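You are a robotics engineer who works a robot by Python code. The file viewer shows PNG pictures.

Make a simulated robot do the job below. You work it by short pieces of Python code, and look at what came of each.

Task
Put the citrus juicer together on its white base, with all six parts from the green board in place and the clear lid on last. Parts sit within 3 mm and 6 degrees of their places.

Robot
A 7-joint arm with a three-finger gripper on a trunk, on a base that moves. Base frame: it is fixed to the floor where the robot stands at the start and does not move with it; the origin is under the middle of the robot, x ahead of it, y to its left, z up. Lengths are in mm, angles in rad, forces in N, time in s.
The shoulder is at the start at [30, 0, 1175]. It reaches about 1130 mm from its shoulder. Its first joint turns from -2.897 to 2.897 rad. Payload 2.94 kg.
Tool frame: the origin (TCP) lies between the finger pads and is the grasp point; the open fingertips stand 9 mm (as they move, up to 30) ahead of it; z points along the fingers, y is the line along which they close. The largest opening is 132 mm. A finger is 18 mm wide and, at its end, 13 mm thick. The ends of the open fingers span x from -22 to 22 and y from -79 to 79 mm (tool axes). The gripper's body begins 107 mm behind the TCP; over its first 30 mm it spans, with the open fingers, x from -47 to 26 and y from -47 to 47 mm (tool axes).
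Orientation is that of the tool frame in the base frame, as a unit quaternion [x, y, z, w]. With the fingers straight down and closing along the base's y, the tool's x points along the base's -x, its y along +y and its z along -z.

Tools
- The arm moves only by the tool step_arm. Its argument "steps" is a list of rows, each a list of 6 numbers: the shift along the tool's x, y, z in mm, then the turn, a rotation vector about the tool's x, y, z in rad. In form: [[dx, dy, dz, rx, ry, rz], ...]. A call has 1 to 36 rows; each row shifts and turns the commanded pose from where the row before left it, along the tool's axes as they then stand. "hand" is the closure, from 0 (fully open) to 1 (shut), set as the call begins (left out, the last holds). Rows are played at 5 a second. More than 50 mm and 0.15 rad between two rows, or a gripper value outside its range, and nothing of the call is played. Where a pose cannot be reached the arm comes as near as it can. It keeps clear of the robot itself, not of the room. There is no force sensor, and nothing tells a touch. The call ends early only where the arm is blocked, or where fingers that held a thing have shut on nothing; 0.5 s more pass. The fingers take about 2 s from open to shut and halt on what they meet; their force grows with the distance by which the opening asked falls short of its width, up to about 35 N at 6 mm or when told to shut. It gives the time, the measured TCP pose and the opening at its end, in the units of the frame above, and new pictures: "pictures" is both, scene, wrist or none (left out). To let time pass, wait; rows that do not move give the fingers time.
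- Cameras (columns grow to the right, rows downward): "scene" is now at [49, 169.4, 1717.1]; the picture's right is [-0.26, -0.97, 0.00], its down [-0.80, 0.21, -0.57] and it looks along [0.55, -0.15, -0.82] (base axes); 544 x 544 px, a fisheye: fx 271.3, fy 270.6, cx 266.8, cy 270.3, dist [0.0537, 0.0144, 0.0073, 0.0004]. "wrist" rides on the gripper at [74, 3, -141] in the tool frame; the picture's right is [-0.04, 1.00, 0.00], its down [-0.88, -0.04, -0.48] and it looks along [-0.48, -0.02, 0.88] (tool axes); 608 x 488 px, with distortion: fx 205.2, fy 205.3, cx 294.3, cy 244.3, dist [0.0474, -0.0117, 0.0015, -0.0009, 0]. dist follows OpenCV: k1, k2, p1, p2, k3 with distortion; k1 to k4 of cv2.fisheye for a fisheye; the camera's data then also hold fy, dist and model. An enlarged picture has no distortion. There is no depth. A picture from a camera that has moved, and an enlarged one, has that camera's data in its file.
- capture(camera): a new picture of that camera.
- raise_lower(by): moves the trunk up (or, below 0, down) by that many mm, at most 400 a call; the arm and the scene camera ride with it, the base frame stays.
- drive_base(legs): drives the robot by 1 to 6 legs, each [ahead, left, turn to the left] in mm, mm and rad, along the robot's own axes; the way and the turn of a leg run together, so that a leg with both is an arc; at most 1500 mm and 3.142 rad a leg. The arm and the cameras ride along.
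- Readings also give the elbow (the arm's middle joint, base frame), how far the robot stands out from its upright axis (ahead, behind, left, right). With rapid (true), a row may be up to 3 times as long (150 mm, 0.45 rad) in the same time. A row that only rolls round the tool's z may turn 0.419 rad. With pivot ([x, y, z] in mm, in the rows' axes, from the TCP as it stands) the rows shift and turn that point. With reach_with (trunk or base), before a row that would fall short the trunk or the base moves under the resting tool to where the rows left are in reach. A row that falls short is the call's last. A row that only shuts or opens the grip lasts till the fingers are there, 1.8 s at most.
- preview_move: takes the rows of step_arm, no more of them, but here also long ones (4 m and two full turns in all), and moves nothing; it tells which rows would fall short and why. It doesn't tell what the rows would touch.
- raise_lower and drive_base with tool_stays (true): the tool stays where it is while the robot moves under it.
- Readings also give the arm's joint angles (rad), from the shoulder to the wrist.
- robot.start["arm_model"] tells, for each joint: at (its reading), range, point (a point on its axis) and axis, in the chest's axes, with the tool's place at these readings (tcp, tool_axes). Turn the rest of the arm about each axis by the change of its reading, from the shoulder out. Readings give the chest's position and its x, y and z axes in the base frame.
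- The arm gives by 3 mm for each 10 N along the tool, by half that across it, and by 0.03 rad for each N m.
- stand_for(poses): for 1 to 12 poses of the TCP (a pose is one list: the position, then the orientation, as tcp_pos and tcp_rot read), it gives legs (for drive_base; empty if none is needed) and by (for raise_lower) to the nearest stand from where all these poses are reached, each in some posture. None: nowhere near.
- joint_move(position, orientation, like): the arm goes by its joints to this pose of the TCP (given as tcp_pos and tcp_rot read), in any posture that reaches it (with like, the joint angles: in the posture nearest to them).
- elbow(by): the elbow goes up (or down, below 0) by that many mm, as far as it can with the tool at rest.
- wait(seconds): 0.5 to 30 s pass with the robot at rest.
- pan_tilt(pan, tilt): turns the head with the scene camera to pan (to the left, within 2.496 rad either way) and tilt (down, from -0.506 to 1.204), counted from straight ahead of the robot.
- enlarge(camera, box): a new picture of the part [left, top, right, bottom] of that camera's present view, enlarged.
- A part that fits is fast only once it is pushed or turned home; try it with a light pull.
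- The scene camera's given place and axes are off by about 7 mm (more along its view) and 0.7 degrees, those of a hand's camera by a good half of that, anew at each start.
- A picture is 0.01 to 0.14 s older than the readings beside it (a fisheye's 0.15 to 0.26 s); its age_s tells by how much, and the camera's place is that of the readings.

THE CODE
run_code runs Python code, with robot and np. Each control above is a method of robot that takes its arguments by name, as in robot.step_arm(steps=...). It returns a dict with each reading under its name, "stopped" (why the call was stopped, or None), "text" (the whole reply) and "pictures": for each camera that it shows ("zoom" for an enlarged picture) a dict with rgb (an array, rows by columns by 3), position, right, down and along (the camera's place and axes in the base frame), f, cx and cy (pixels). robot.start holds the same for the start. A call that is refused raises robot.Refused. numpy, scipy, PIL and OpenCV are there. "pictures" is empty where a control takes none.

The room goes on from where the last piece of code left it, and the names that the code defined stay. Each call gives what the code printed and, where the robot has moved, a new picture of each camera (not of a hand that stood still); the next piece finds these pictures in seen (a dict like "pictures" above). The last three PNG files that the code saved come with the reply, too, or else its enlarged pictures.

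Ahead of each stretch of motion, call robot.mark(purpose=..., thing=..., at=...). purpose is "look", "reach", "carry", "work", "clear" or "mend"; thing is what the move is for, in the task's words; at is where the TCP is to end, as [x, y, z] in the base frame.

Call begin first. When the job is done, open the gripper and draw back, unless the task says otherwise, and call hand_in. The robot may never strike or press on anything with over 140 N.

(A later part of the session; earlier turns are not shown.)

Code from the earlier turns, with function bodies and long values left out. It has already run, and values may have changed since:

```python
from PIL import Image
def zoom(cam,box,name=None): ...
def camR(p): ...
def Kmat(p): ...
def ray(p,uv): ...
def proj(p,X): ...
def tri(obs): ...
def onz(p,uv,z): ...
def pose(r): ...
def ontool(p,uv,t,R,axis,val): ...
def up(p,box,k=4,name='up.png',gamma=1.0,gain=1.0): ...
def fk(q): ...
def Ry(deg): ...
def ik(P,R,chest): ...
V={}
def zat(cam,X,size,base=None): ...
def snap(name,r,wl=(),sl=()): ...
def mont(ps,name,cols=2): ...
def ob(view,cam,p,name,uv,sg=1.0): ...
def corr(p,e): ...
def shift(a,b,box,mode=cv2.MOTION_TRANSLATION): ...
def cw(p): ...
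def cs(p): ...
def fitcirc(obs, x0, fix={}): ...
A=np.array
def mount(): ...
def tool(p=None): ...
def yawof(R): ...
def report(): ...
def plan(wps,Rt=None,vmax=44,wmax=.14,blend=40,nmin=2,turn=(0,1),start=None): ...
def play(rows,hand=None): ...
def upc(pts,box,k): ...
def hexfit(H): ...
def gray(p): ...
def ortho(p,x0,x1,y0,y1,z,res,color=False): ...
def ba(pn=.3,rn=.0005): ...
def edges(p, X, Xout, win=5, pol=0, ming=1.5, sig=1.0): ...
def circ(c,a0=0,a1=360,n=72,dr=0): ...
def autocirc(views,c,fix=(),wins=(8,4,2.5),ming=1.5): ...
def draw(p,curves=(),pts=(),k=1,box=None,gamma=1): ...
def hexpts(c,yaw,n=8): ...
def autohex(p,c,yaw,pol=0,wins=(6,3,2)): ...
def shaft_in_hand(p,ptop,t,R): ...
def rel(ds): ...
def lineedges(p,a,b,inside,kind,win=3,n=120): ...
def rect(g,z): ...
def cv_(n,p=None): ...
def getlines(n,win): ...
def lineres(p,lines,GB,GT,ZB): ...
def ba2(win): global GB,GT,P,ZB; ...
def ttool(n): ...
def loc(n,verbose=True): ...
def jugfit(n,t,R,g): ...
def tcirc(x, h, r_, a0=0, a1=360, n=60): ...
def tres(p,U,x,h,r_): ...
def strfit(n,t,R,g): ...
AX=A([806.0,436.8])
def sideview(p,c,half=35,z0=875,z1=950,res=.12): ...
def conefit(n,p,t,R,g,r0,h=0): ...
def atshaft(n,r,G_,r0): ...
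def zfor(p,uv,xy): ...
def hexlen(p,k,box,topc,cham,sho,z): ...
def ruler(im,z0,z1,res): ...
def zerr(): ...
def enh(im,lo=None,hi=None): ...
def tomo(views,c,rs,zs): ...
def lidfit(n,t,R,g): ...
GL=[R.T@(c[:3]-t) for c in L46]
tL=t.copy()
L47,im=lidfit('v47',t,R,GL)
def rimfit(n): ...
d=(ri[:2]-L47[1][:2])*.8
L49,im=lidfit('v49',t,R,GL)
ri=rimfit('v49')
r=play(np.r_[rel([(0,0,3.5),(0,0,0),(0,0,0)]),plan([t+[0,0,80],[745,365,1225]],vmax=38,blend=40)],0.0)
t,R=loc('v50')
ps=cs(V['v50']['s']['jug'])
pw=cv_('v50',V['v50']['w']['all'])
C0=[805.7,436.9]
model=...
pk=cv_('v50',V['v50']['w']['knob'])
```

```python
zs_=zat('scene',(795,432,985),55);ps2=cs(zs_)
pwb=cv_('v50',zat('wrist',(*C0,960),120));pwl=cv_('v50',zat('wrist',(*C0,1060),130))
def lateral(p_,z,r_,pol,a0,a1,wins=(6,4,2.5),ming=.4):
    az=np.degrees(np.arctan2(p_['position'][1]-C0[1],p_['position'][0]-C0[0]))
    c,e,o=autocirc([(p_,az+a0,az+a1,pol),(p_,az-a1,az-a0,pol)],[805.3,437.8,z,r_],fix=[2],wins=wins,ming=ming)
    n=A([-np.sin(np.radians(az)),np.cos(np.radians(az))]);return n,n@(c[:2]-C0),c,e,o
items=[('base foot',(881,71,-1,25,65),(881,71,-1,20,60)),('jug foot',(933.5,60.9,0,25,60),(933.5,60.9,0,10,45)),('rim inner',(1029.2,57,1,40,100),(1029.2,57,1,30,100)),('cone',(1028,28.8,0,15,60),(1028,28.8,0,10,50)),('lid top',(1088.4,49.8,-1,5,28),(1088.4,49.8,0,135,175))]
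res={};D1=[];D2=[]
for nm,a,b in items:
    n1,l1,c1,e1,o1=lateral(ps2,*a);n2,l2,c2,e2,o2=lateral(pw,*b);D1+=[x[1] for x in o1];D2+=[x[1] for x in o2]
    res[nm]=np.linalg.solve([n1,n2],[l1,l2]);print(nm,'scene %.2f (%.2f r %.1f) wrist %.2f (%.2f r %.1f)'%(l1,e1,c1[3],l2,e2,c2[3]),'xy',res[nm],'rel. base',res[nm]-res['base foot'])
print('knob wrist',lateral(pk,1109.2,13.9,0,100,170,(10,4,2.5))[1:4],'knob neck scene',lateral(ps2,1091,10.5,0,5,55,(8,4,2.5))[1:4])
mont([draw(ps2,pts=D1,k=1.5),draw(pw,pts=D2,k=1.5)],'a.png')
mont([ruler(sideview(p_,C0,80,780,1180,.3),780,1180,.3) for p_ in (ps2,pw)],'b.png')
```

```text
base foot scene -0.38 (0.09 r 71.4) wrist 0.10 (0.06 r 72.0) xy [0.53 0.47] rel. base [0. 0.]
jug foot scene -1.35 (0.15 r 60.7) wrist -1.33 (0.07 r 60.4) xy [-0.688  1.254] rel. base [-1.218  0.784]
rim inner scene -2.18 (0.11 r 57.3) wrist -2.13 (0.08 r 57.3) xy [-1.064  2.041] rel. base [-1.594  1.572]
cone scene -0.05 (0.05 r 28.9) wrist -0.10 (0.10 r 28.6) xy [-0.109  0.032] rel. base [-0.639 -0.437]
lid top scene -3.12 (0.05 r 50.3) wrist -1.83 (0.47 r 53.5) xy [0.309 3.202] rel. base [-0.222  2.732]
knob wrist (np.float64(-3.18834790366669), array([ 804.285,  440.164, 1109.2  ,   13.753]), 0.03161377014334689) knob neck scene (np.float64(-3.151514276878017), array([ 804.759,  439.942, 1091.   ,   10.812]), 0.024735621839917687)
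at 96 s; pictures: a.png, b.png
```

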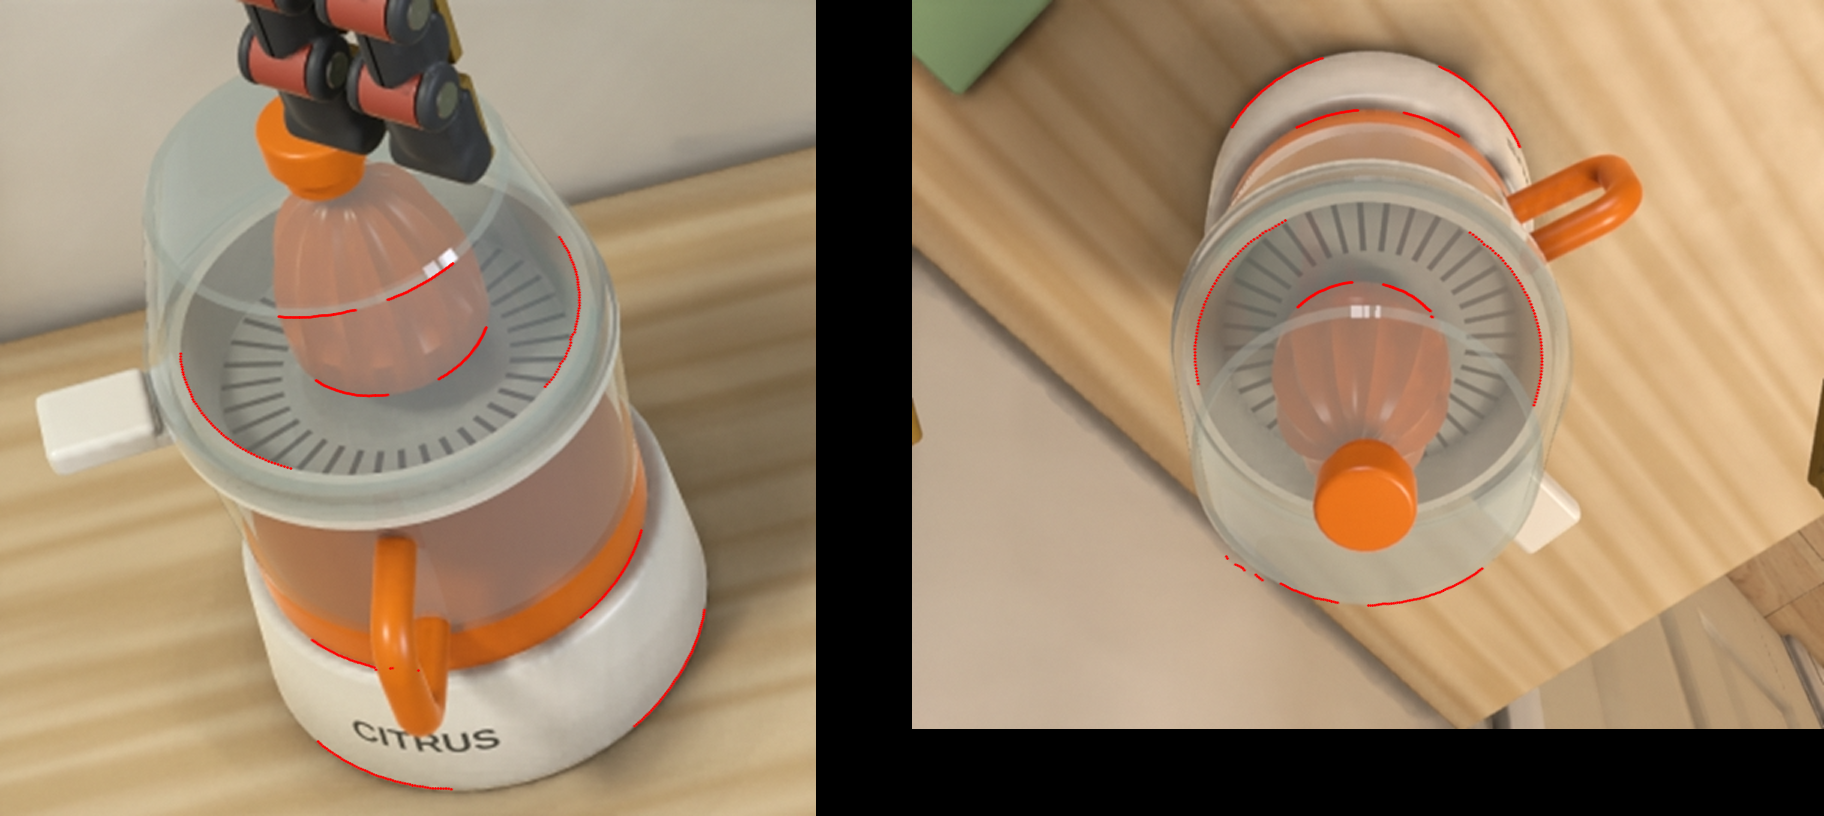

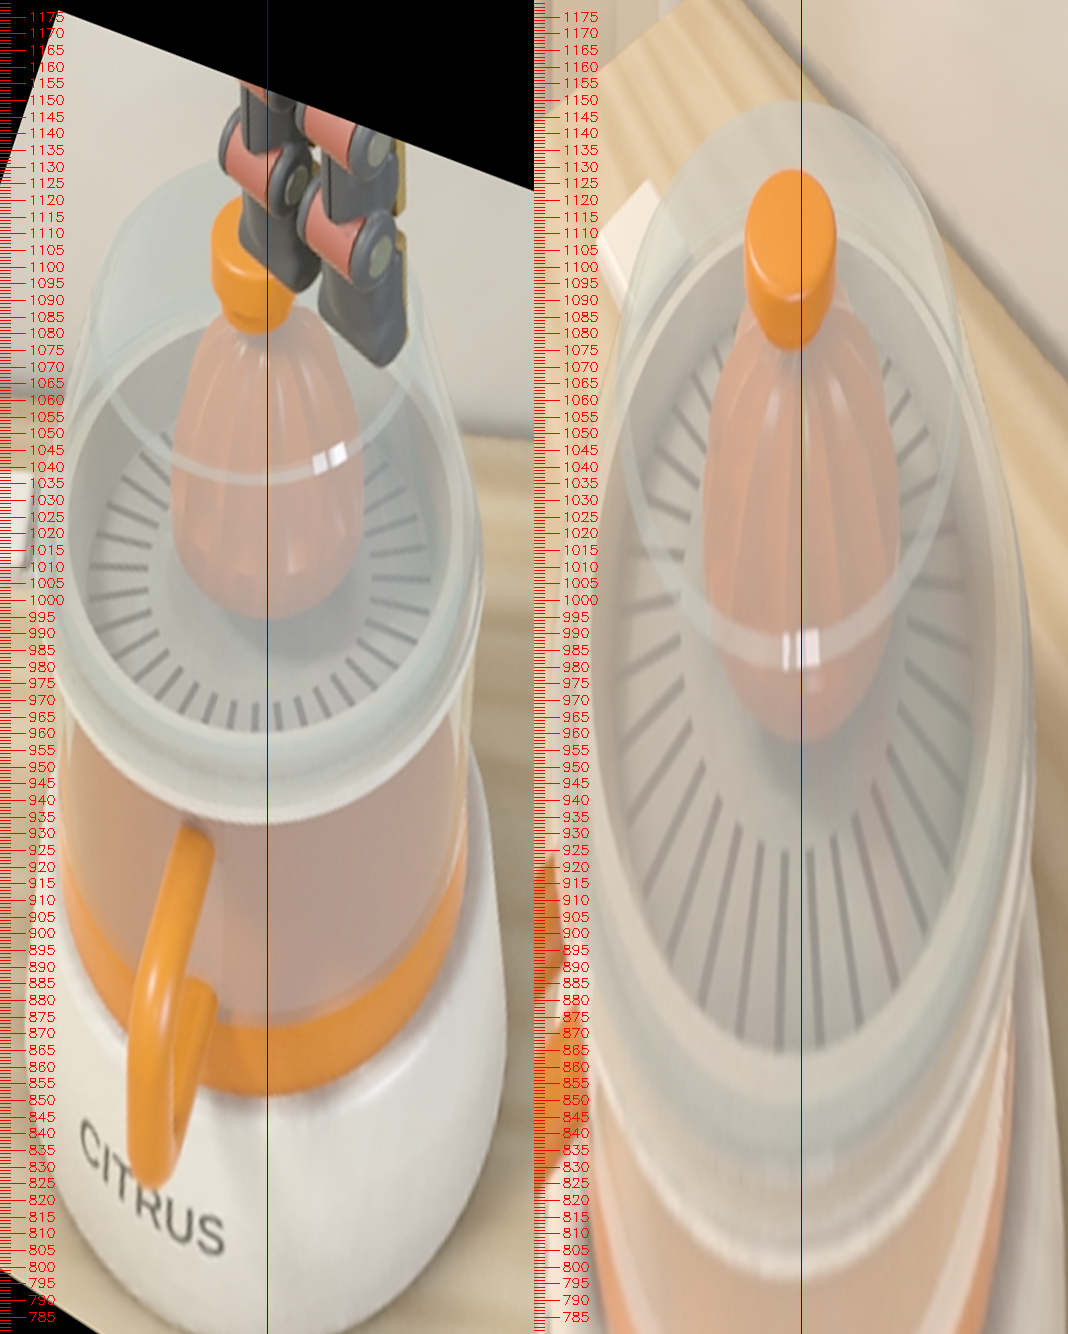

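```python
robot.mark(purpose='mend',thing='clear lid, centred on the juicer',at=[806,436,1123])
KN=A([804.1,439.8])
r=play(plan([[*KN,1205],[*KN,1123.6]],Ry(56.2),vmax=34,blend=35,start=(t,R)),0.63)
def look(n,r):
    t,R=tool()
    snap(n,r,[('lid',(*C0,1073),260),('knob',(*C0,1104),100),('str',(*AX,1030),150),('base',(*C0,930),130)],[('jug',(795,432,985),55)]);t,R=loc(n)
    return t,R
t,R=look('v51',r)
L51,im=lidfit('v51',t,R,[R.T@(A([*KN,z])-t) for z in (1109.1,1088.5)]);ri=rimfit('v51')
def scenelat(n):
    p_=cs(V[n]['s']['jug']);out={}
    for nm,a,b in items:
        try: out[nm]=round(float(-lateral(p_,*a)[1]),2)
        except Exception as ex: out[nm]=None
    print('scene, to the left:',out)
scenelat('v51')
mont(im+[V['v51']['s']['jug']],'a.png',3)
```

```text
rows 7 stopped None t 97.9 read [805.7, 441.2, 1122.8] width 48.3 q [-0.391, 0.51, 0.279, 1.133, -0.002, 1.213, -0.586] trunk [-238.0, 302.0]
tool [ 805.71   441.639 1123.298] yaw 56.08 zaxis [   0.081   -2.662 -999.996]
meas-cmd [-3.731  0.358  0.017] [-0.831  6.663  0.254]
v51 true [ 805.551  440.578 1123.93 ] [ 0.24  -3.495] 56.07
knob [ 803.948  440.489 1109.1     13.821] 0.04 [ 0.928  1.312 14.83 ]
top [ 803.703  439.993 1088.5     49.896] 0.17 [ 1.419  1.283 35.431]
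rim inner [ 804.203  439.039 1029.2     57.16 ] 0.04
scene, to the left: {'base foot': 0.39, 'jug foot': 1.34, 'rim inner': 2.16, 'cone': 0.04, 'lid top': 3.07}
at 98 s; pictures: scene, wrist, a.png
```

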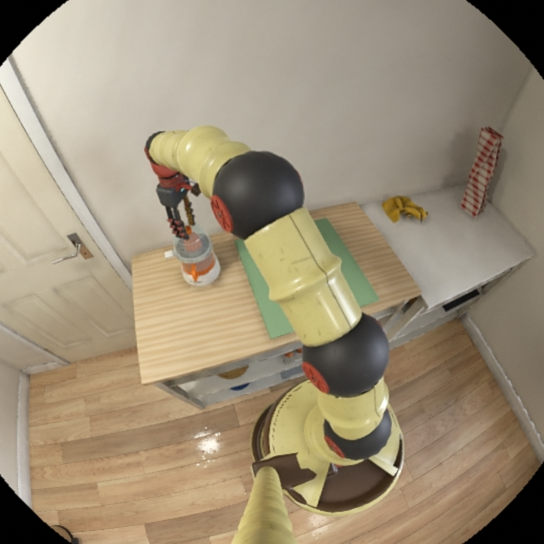

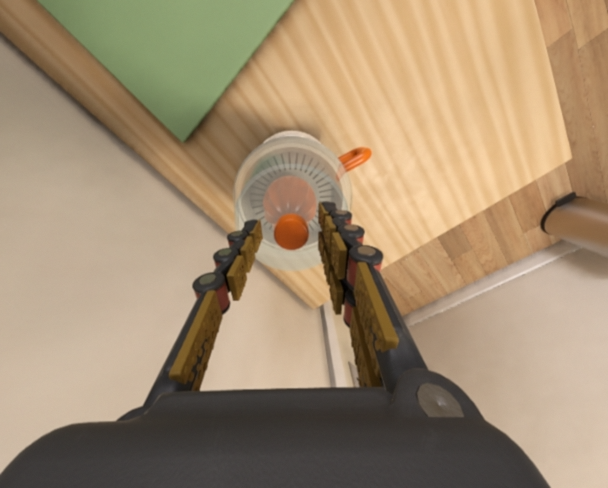

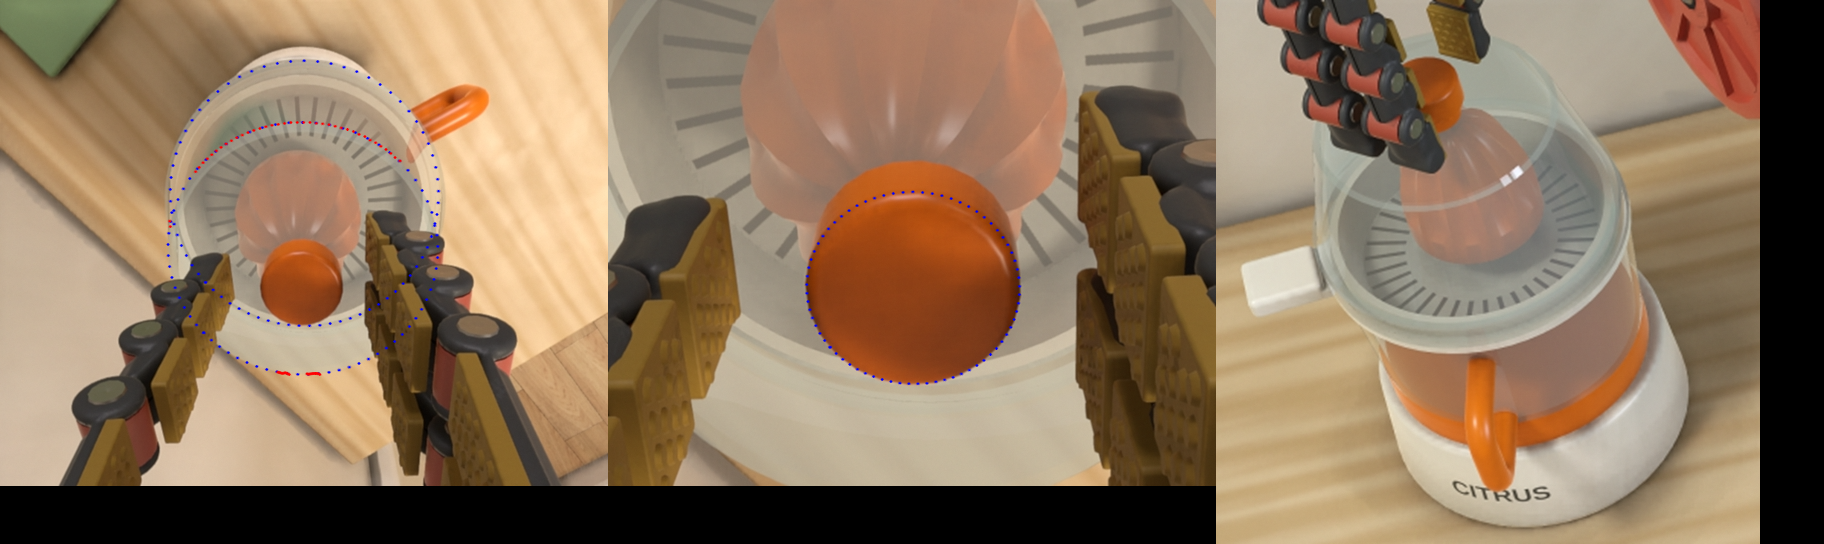

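```python
r=play(rel([(-.8,-1.15,-.5),(0,0,0),(0,0,0),(0,0,0),(.7,-1.5,0),(.7,-1.5,0)]),0.82)
t,R=look('v52',r)
L52,im=lidfit('v52',t,R,[R.T@(A([*t[:2],z])-t) for z in (1109.1,1088.5)]);ri=rimfit('v52');scenelat('v52')
mont(im+[V['v52']['s']['jug']],'a.png',3)
```

```text
rows 6 stopped None t 99.7 read [805.0, 435.6, 1123.7] width 27.2 q [-0.384, 0.51, 0.279, 1.134, -0.002, 1.215, -0.593] trunk [-238.0, 302.0]
tool [ 806.764  436.096 1123.461] yaw 56.11 zaxis [  -1.425   -3.844 -999.992]
meas-cmd [-3.279 -1.035  0.68 ] [-2.014  8.171  0.805]
v52 true [ 805.847  436.009 1123.096] [-1.842 -3.118] 56.05
knob [ 805.889  436.181 1109.1     13.871] 0.06 [-0.218  0.064 13.995]
top [ 805.629  435.705 1088.5     49.843] 0.19 [ 0.249  0.018 34.597]
rim inner [ 805.181  437.138 1029.2     57.161] 0.05
scene, to the left: {'base foot': 0.33, 'jug foot': 1.1, 'rim inner': 0.24, 'cone': -0.07, 'lid top': -1.36}
at 100 s; pictures: scene, wrist, a.png
```

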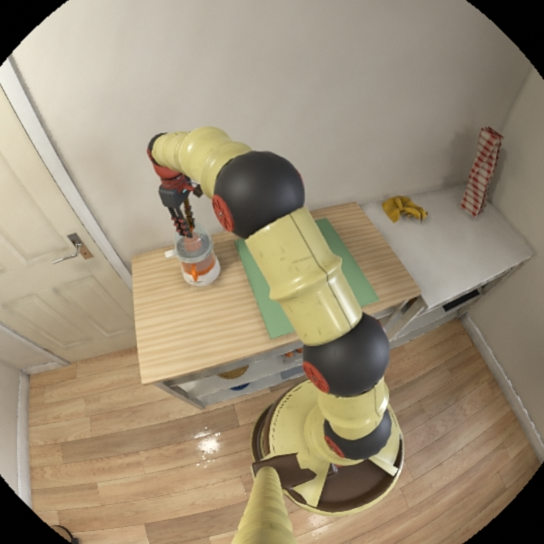

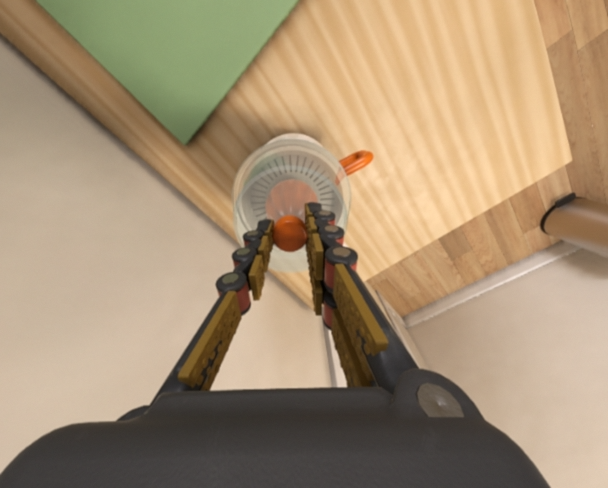

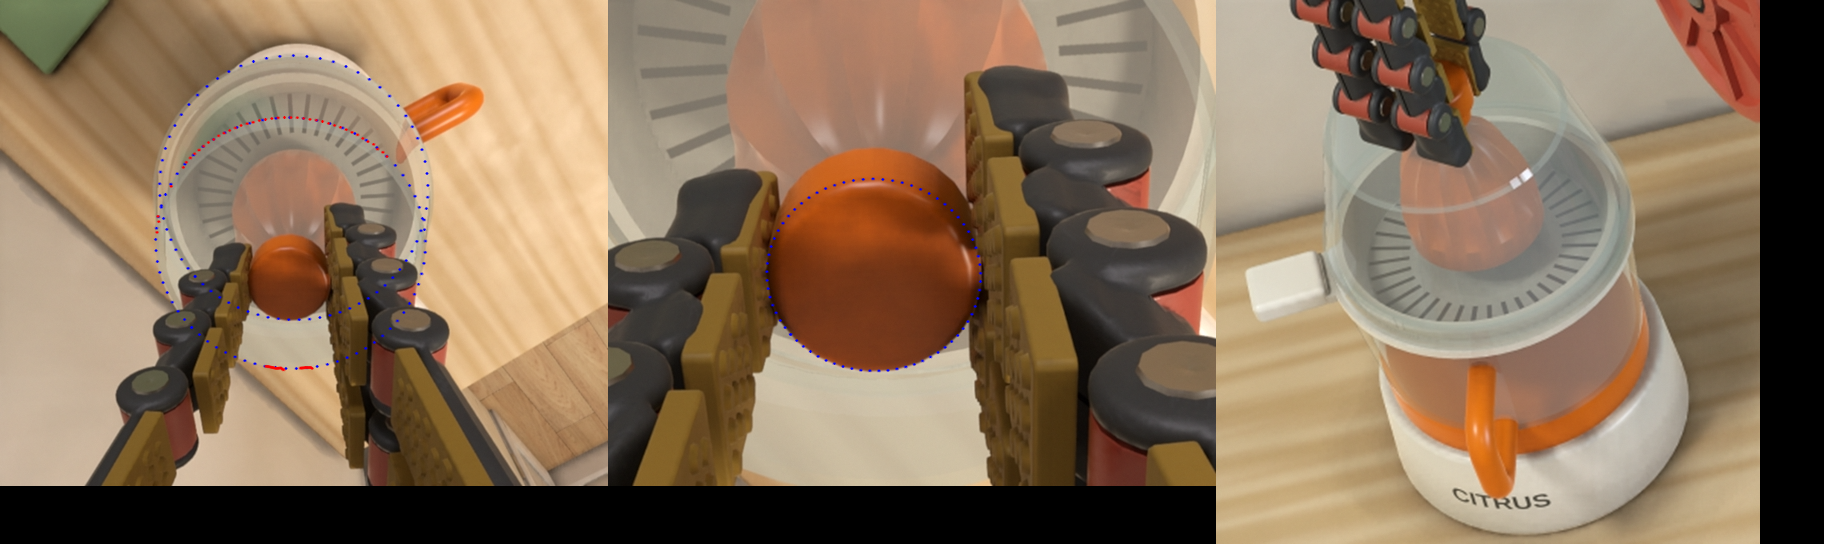

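```python
robot.mark(purpose='clear',thing='clear lid',at=[760,340,1230])
r=play([[0]*6],0.66)
t,R=look('v53',r)
L53,im=lidfit('v53',t,R,[R.T@(A([*t[:2],z])-t) for z in (1109.1,1088.5)]);ri=rimfit('v53');scenelat('v53')
mont(im+[V['v53']['s']['jug']],'a.png',3)
```

```text
rows 1 stopped None t 100.8 read [805.3, 435.8, 1123.9] width 44.7 q [-0.386, 0.511, 0.278, 1.133, -0.002, 1.216, -0.592] trunk [-238.0, 302.0]
tool [ 807.123  436.281 1123.711] yaw 56.09 zaxis [  -2.584   -3.831 -999.989]
meas-cmd [-2.921 -0.85   0.93 ] [-2.     9.328  0.428]
v53 true [ 806.359  436.163 1123.385] [-2.766 -3.186] 56.03
knob [ 797.593  430.52  1109.1     23.623] 0.18 [ 9.519  4.11  14.328]
top [ 805.057  436.695 1088.5     49.593] 0.24 [ 0.14   1.359 34.887]
rim inner [ 805.11   437.269 1029.2     57.142] 0.03
scene, to the left: {'base foot': 0.35, 'jug foot': 1.14, 'rim inner': 0.38, 'cone': 0.02, 'lid top': 0.51}
at 101 s; pictures: scene, wrist, a.png
```

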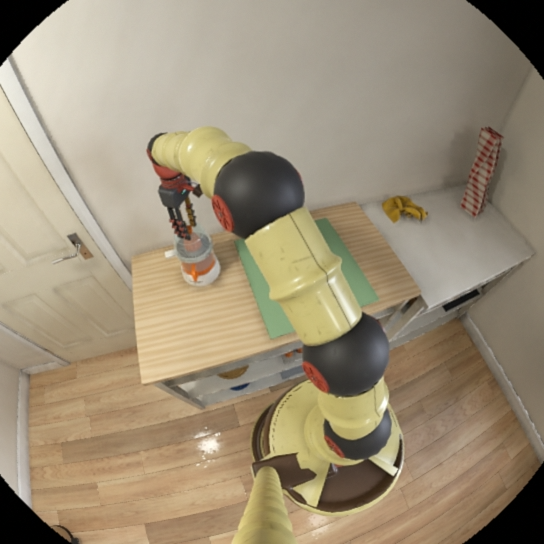

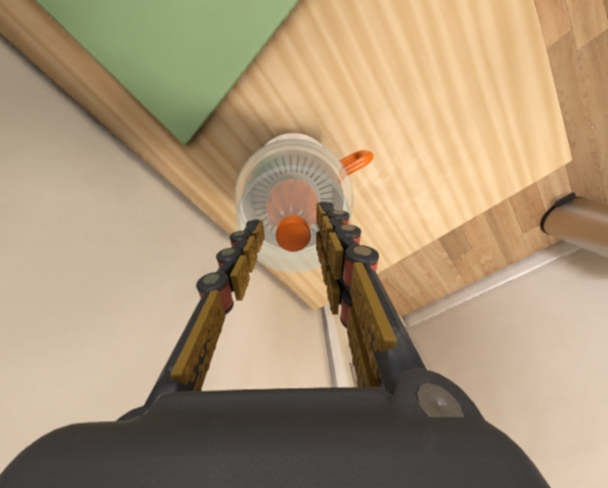

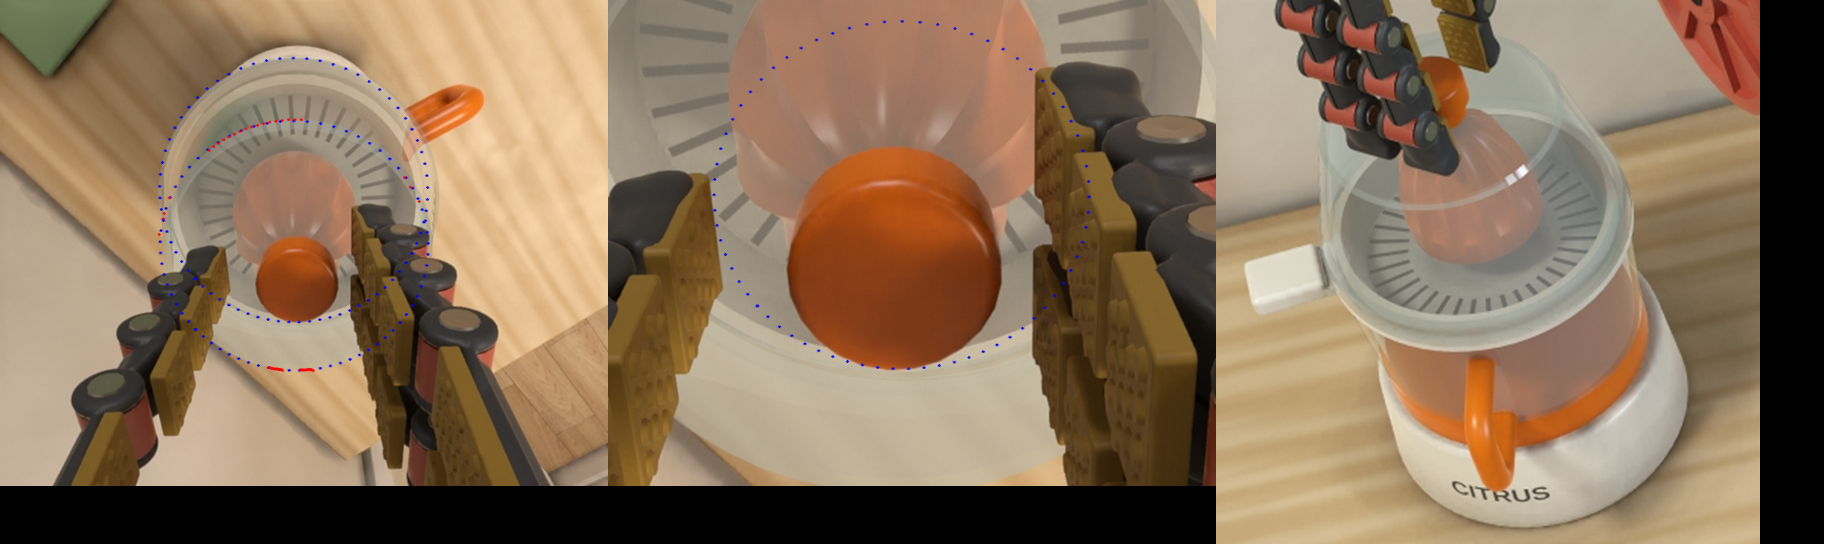

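```python
t,R=tool()
r=play(plan([t+[-1,.7,80],[760,340,1230]],vmax=36,blend=40),0.0)
snap('v54',r,[('all',(*AX,1030),170),('knob',(*AX,1100),100)],[('jug',(795,432,985),55)]);t,R=loc('v54')
ps2=cs(V['v54']['s']['jug']);pw=cv_('v54',V['v54']['w']['all']);pk=cv_('v54',V['v54']['w']['knob'])
res={}
for nm,a,b in items[:4]:
    n1,l1,c1,e1,o1=lateral(ps2,*a);n2,l2,c2,e2,o2=lateral(pw,*b)
    res[nm]=np.linalg.solve([n1,n2],[l1,l2]);print(nm,'scene %.2f (%.2f r %.1f) wrist %.2f (%.2f r %.1f)'%(l1,e1,c1[3],l2,e2,c2[3]),'xy',res[nm],'rel. base',res[nm]-res['base foot'])
k2=lateral(pk,1109.2,13.9,0,100,170,(12,4,2.5));k1=lateral(ps2,1109.2,13.9,0,100,170,(8,4,2.5))
kx=np.linalg.solve([k1[0],k2[0]],[k1[1],k2[1]]);print('knob',k1[1:4],k2[1:4],'xy',kx,'rel. base',kx-res['base foot'])
print('knob stereo',fitcirc(k1[4]+k2[4],[*C0,1109.2,13.9]))
mont([draw(ps2,k=1.5),draw(pw,k=1.5)],'a.png');mont([draw(ps2,model,k=1.5),draw(pw,model,k=1.5)],'b.png')
```

```text
rows 7 stopped None t 102.6 read [758.7, 340.3, 1229.0] width 131.7 q [-0.272, 0.279, 0.262, 1.278, 0.0, 1.318, -0.707] trunk [-238.0, 302.0]
tool [ 758.769  341.901 1227.702] yaw 56.17 zaxis [  -0.994    1.556 -999.998]
meas-cmd [-3.122  1.242 -0.731] [3.383 7.738 1.761]
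v54 true [ 758.473  340.309 1228.462] [0.011 2.028] 56.14
base foot scene -0.57 (0.09 r 71.4) wrist 0.52 (0.04 r 71.9) xy [1.073 0.745] rel. base [0. 0.]
jug foot scene -1.32 (0.20 r 60.8) wrist -0.64 (0.08 r 60.6) xy [0.086 1.354] rel. base [-0.987  0.608]
rim inner scene -0.62 (0.11 r 57.2) wrist -0.04 (0.07 r 57.3) xy [0.382 0.691] rel. base [-0.691 -0.054]
cone scene -0.23 (0.06 r 29.0) wrist 0.30 (0.11 r 28.7) xy [0.558 0.325] rel. base [-0.515 -0.42 ]
knob (np.float64(-1.082200770698448), array([ 805.634,  437.985, 1109.2  ,   13.473]), 0.05154533987378756) (np.float64(-1.4275200642652712), array([ 804.474,  437.632, 1109.2  ,   13.73 ]), 0.03467737483966106) xy [-1.109  0.921] rel. base [-2.182  0.176]
knob stereo (array([ 804.499,  437.613, 1110.339,   13.298]), 0.23121296407843253)
at 103 s; pictures: scene, wrist, a.png, b.png
```

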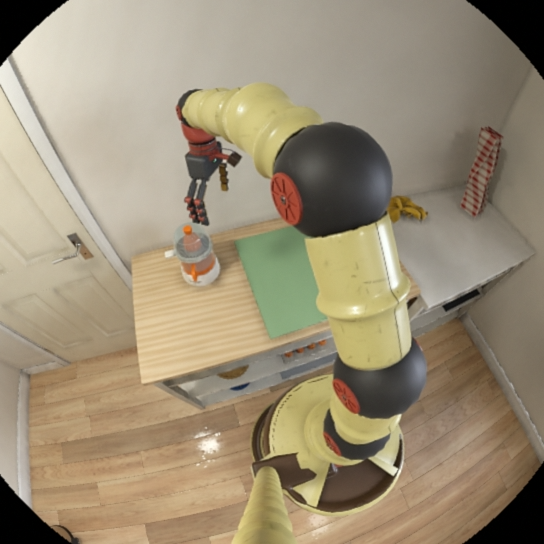

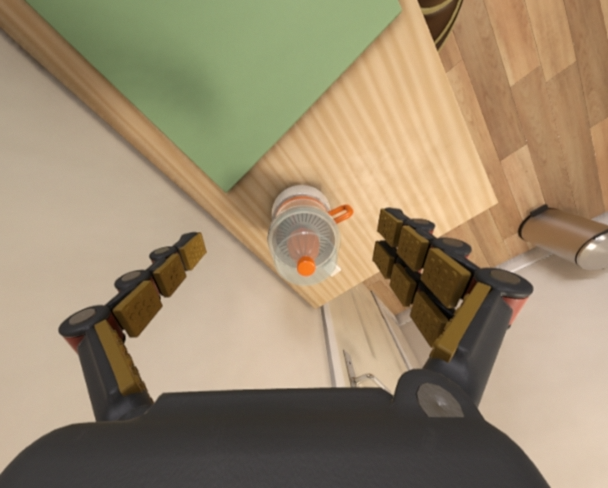

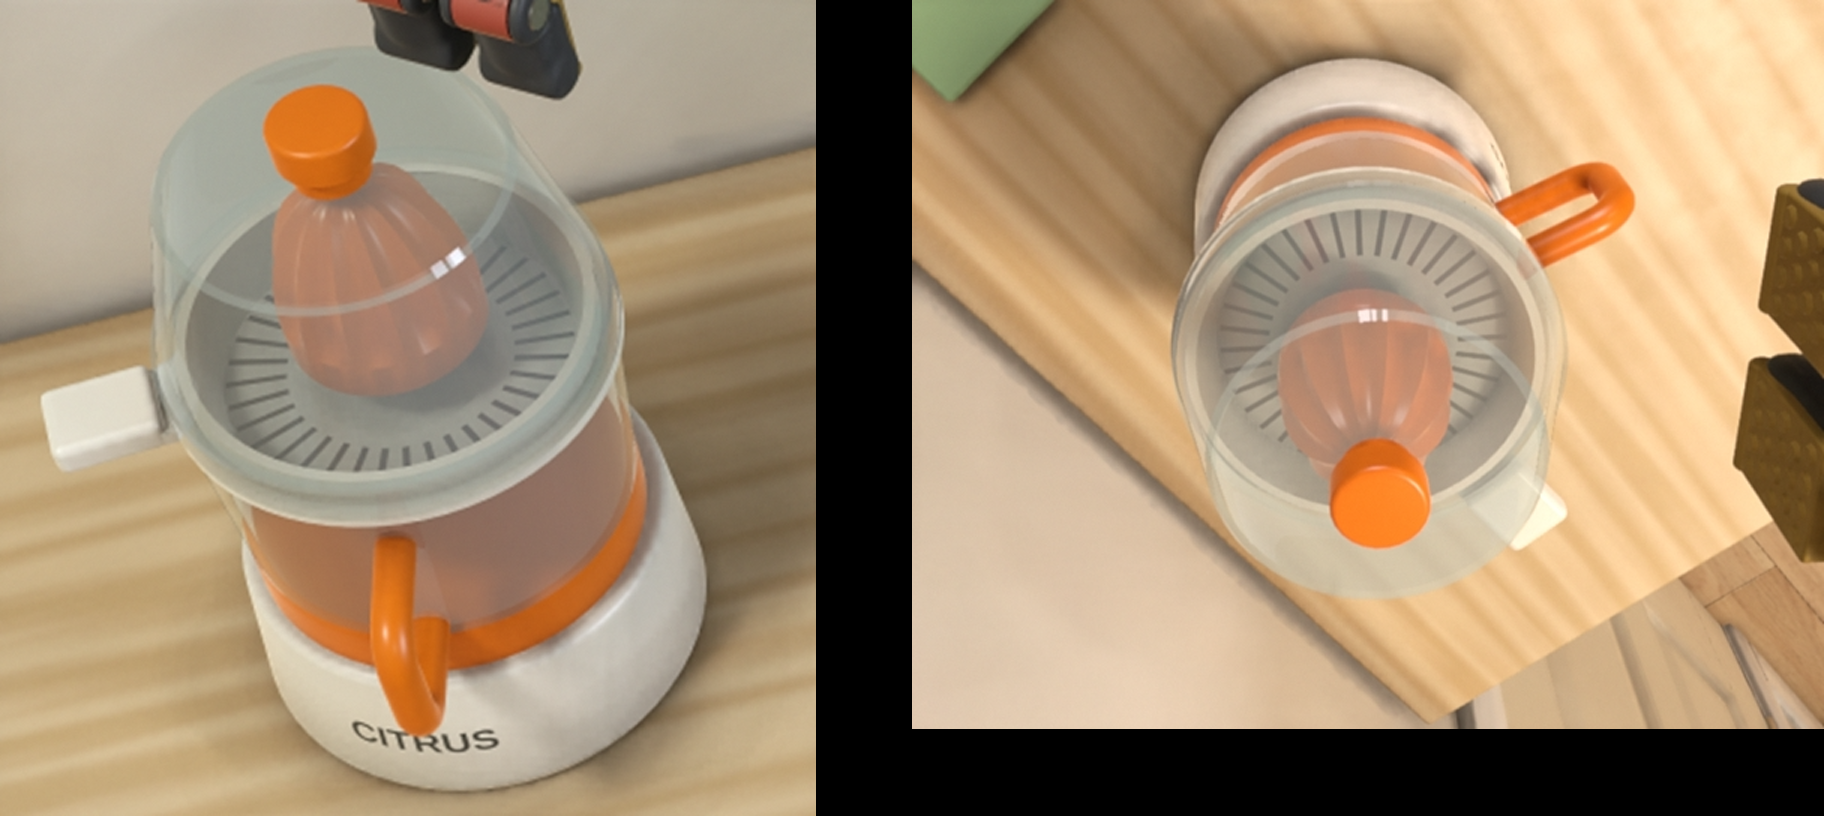

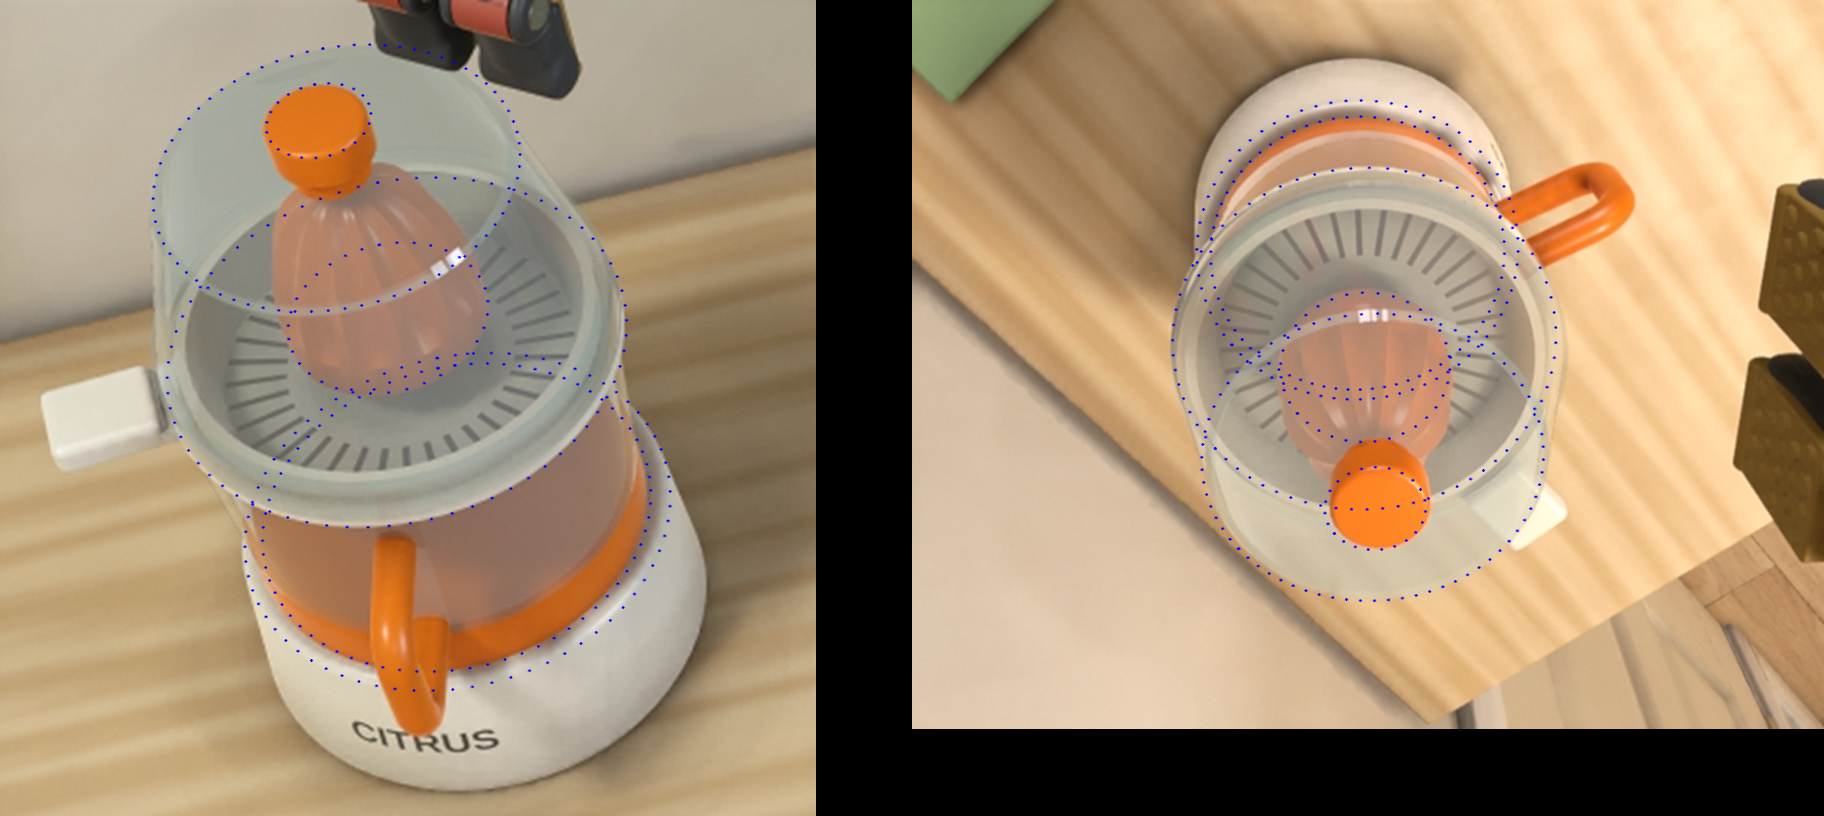

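Request:
hand_in()

```text
Handed in.
```

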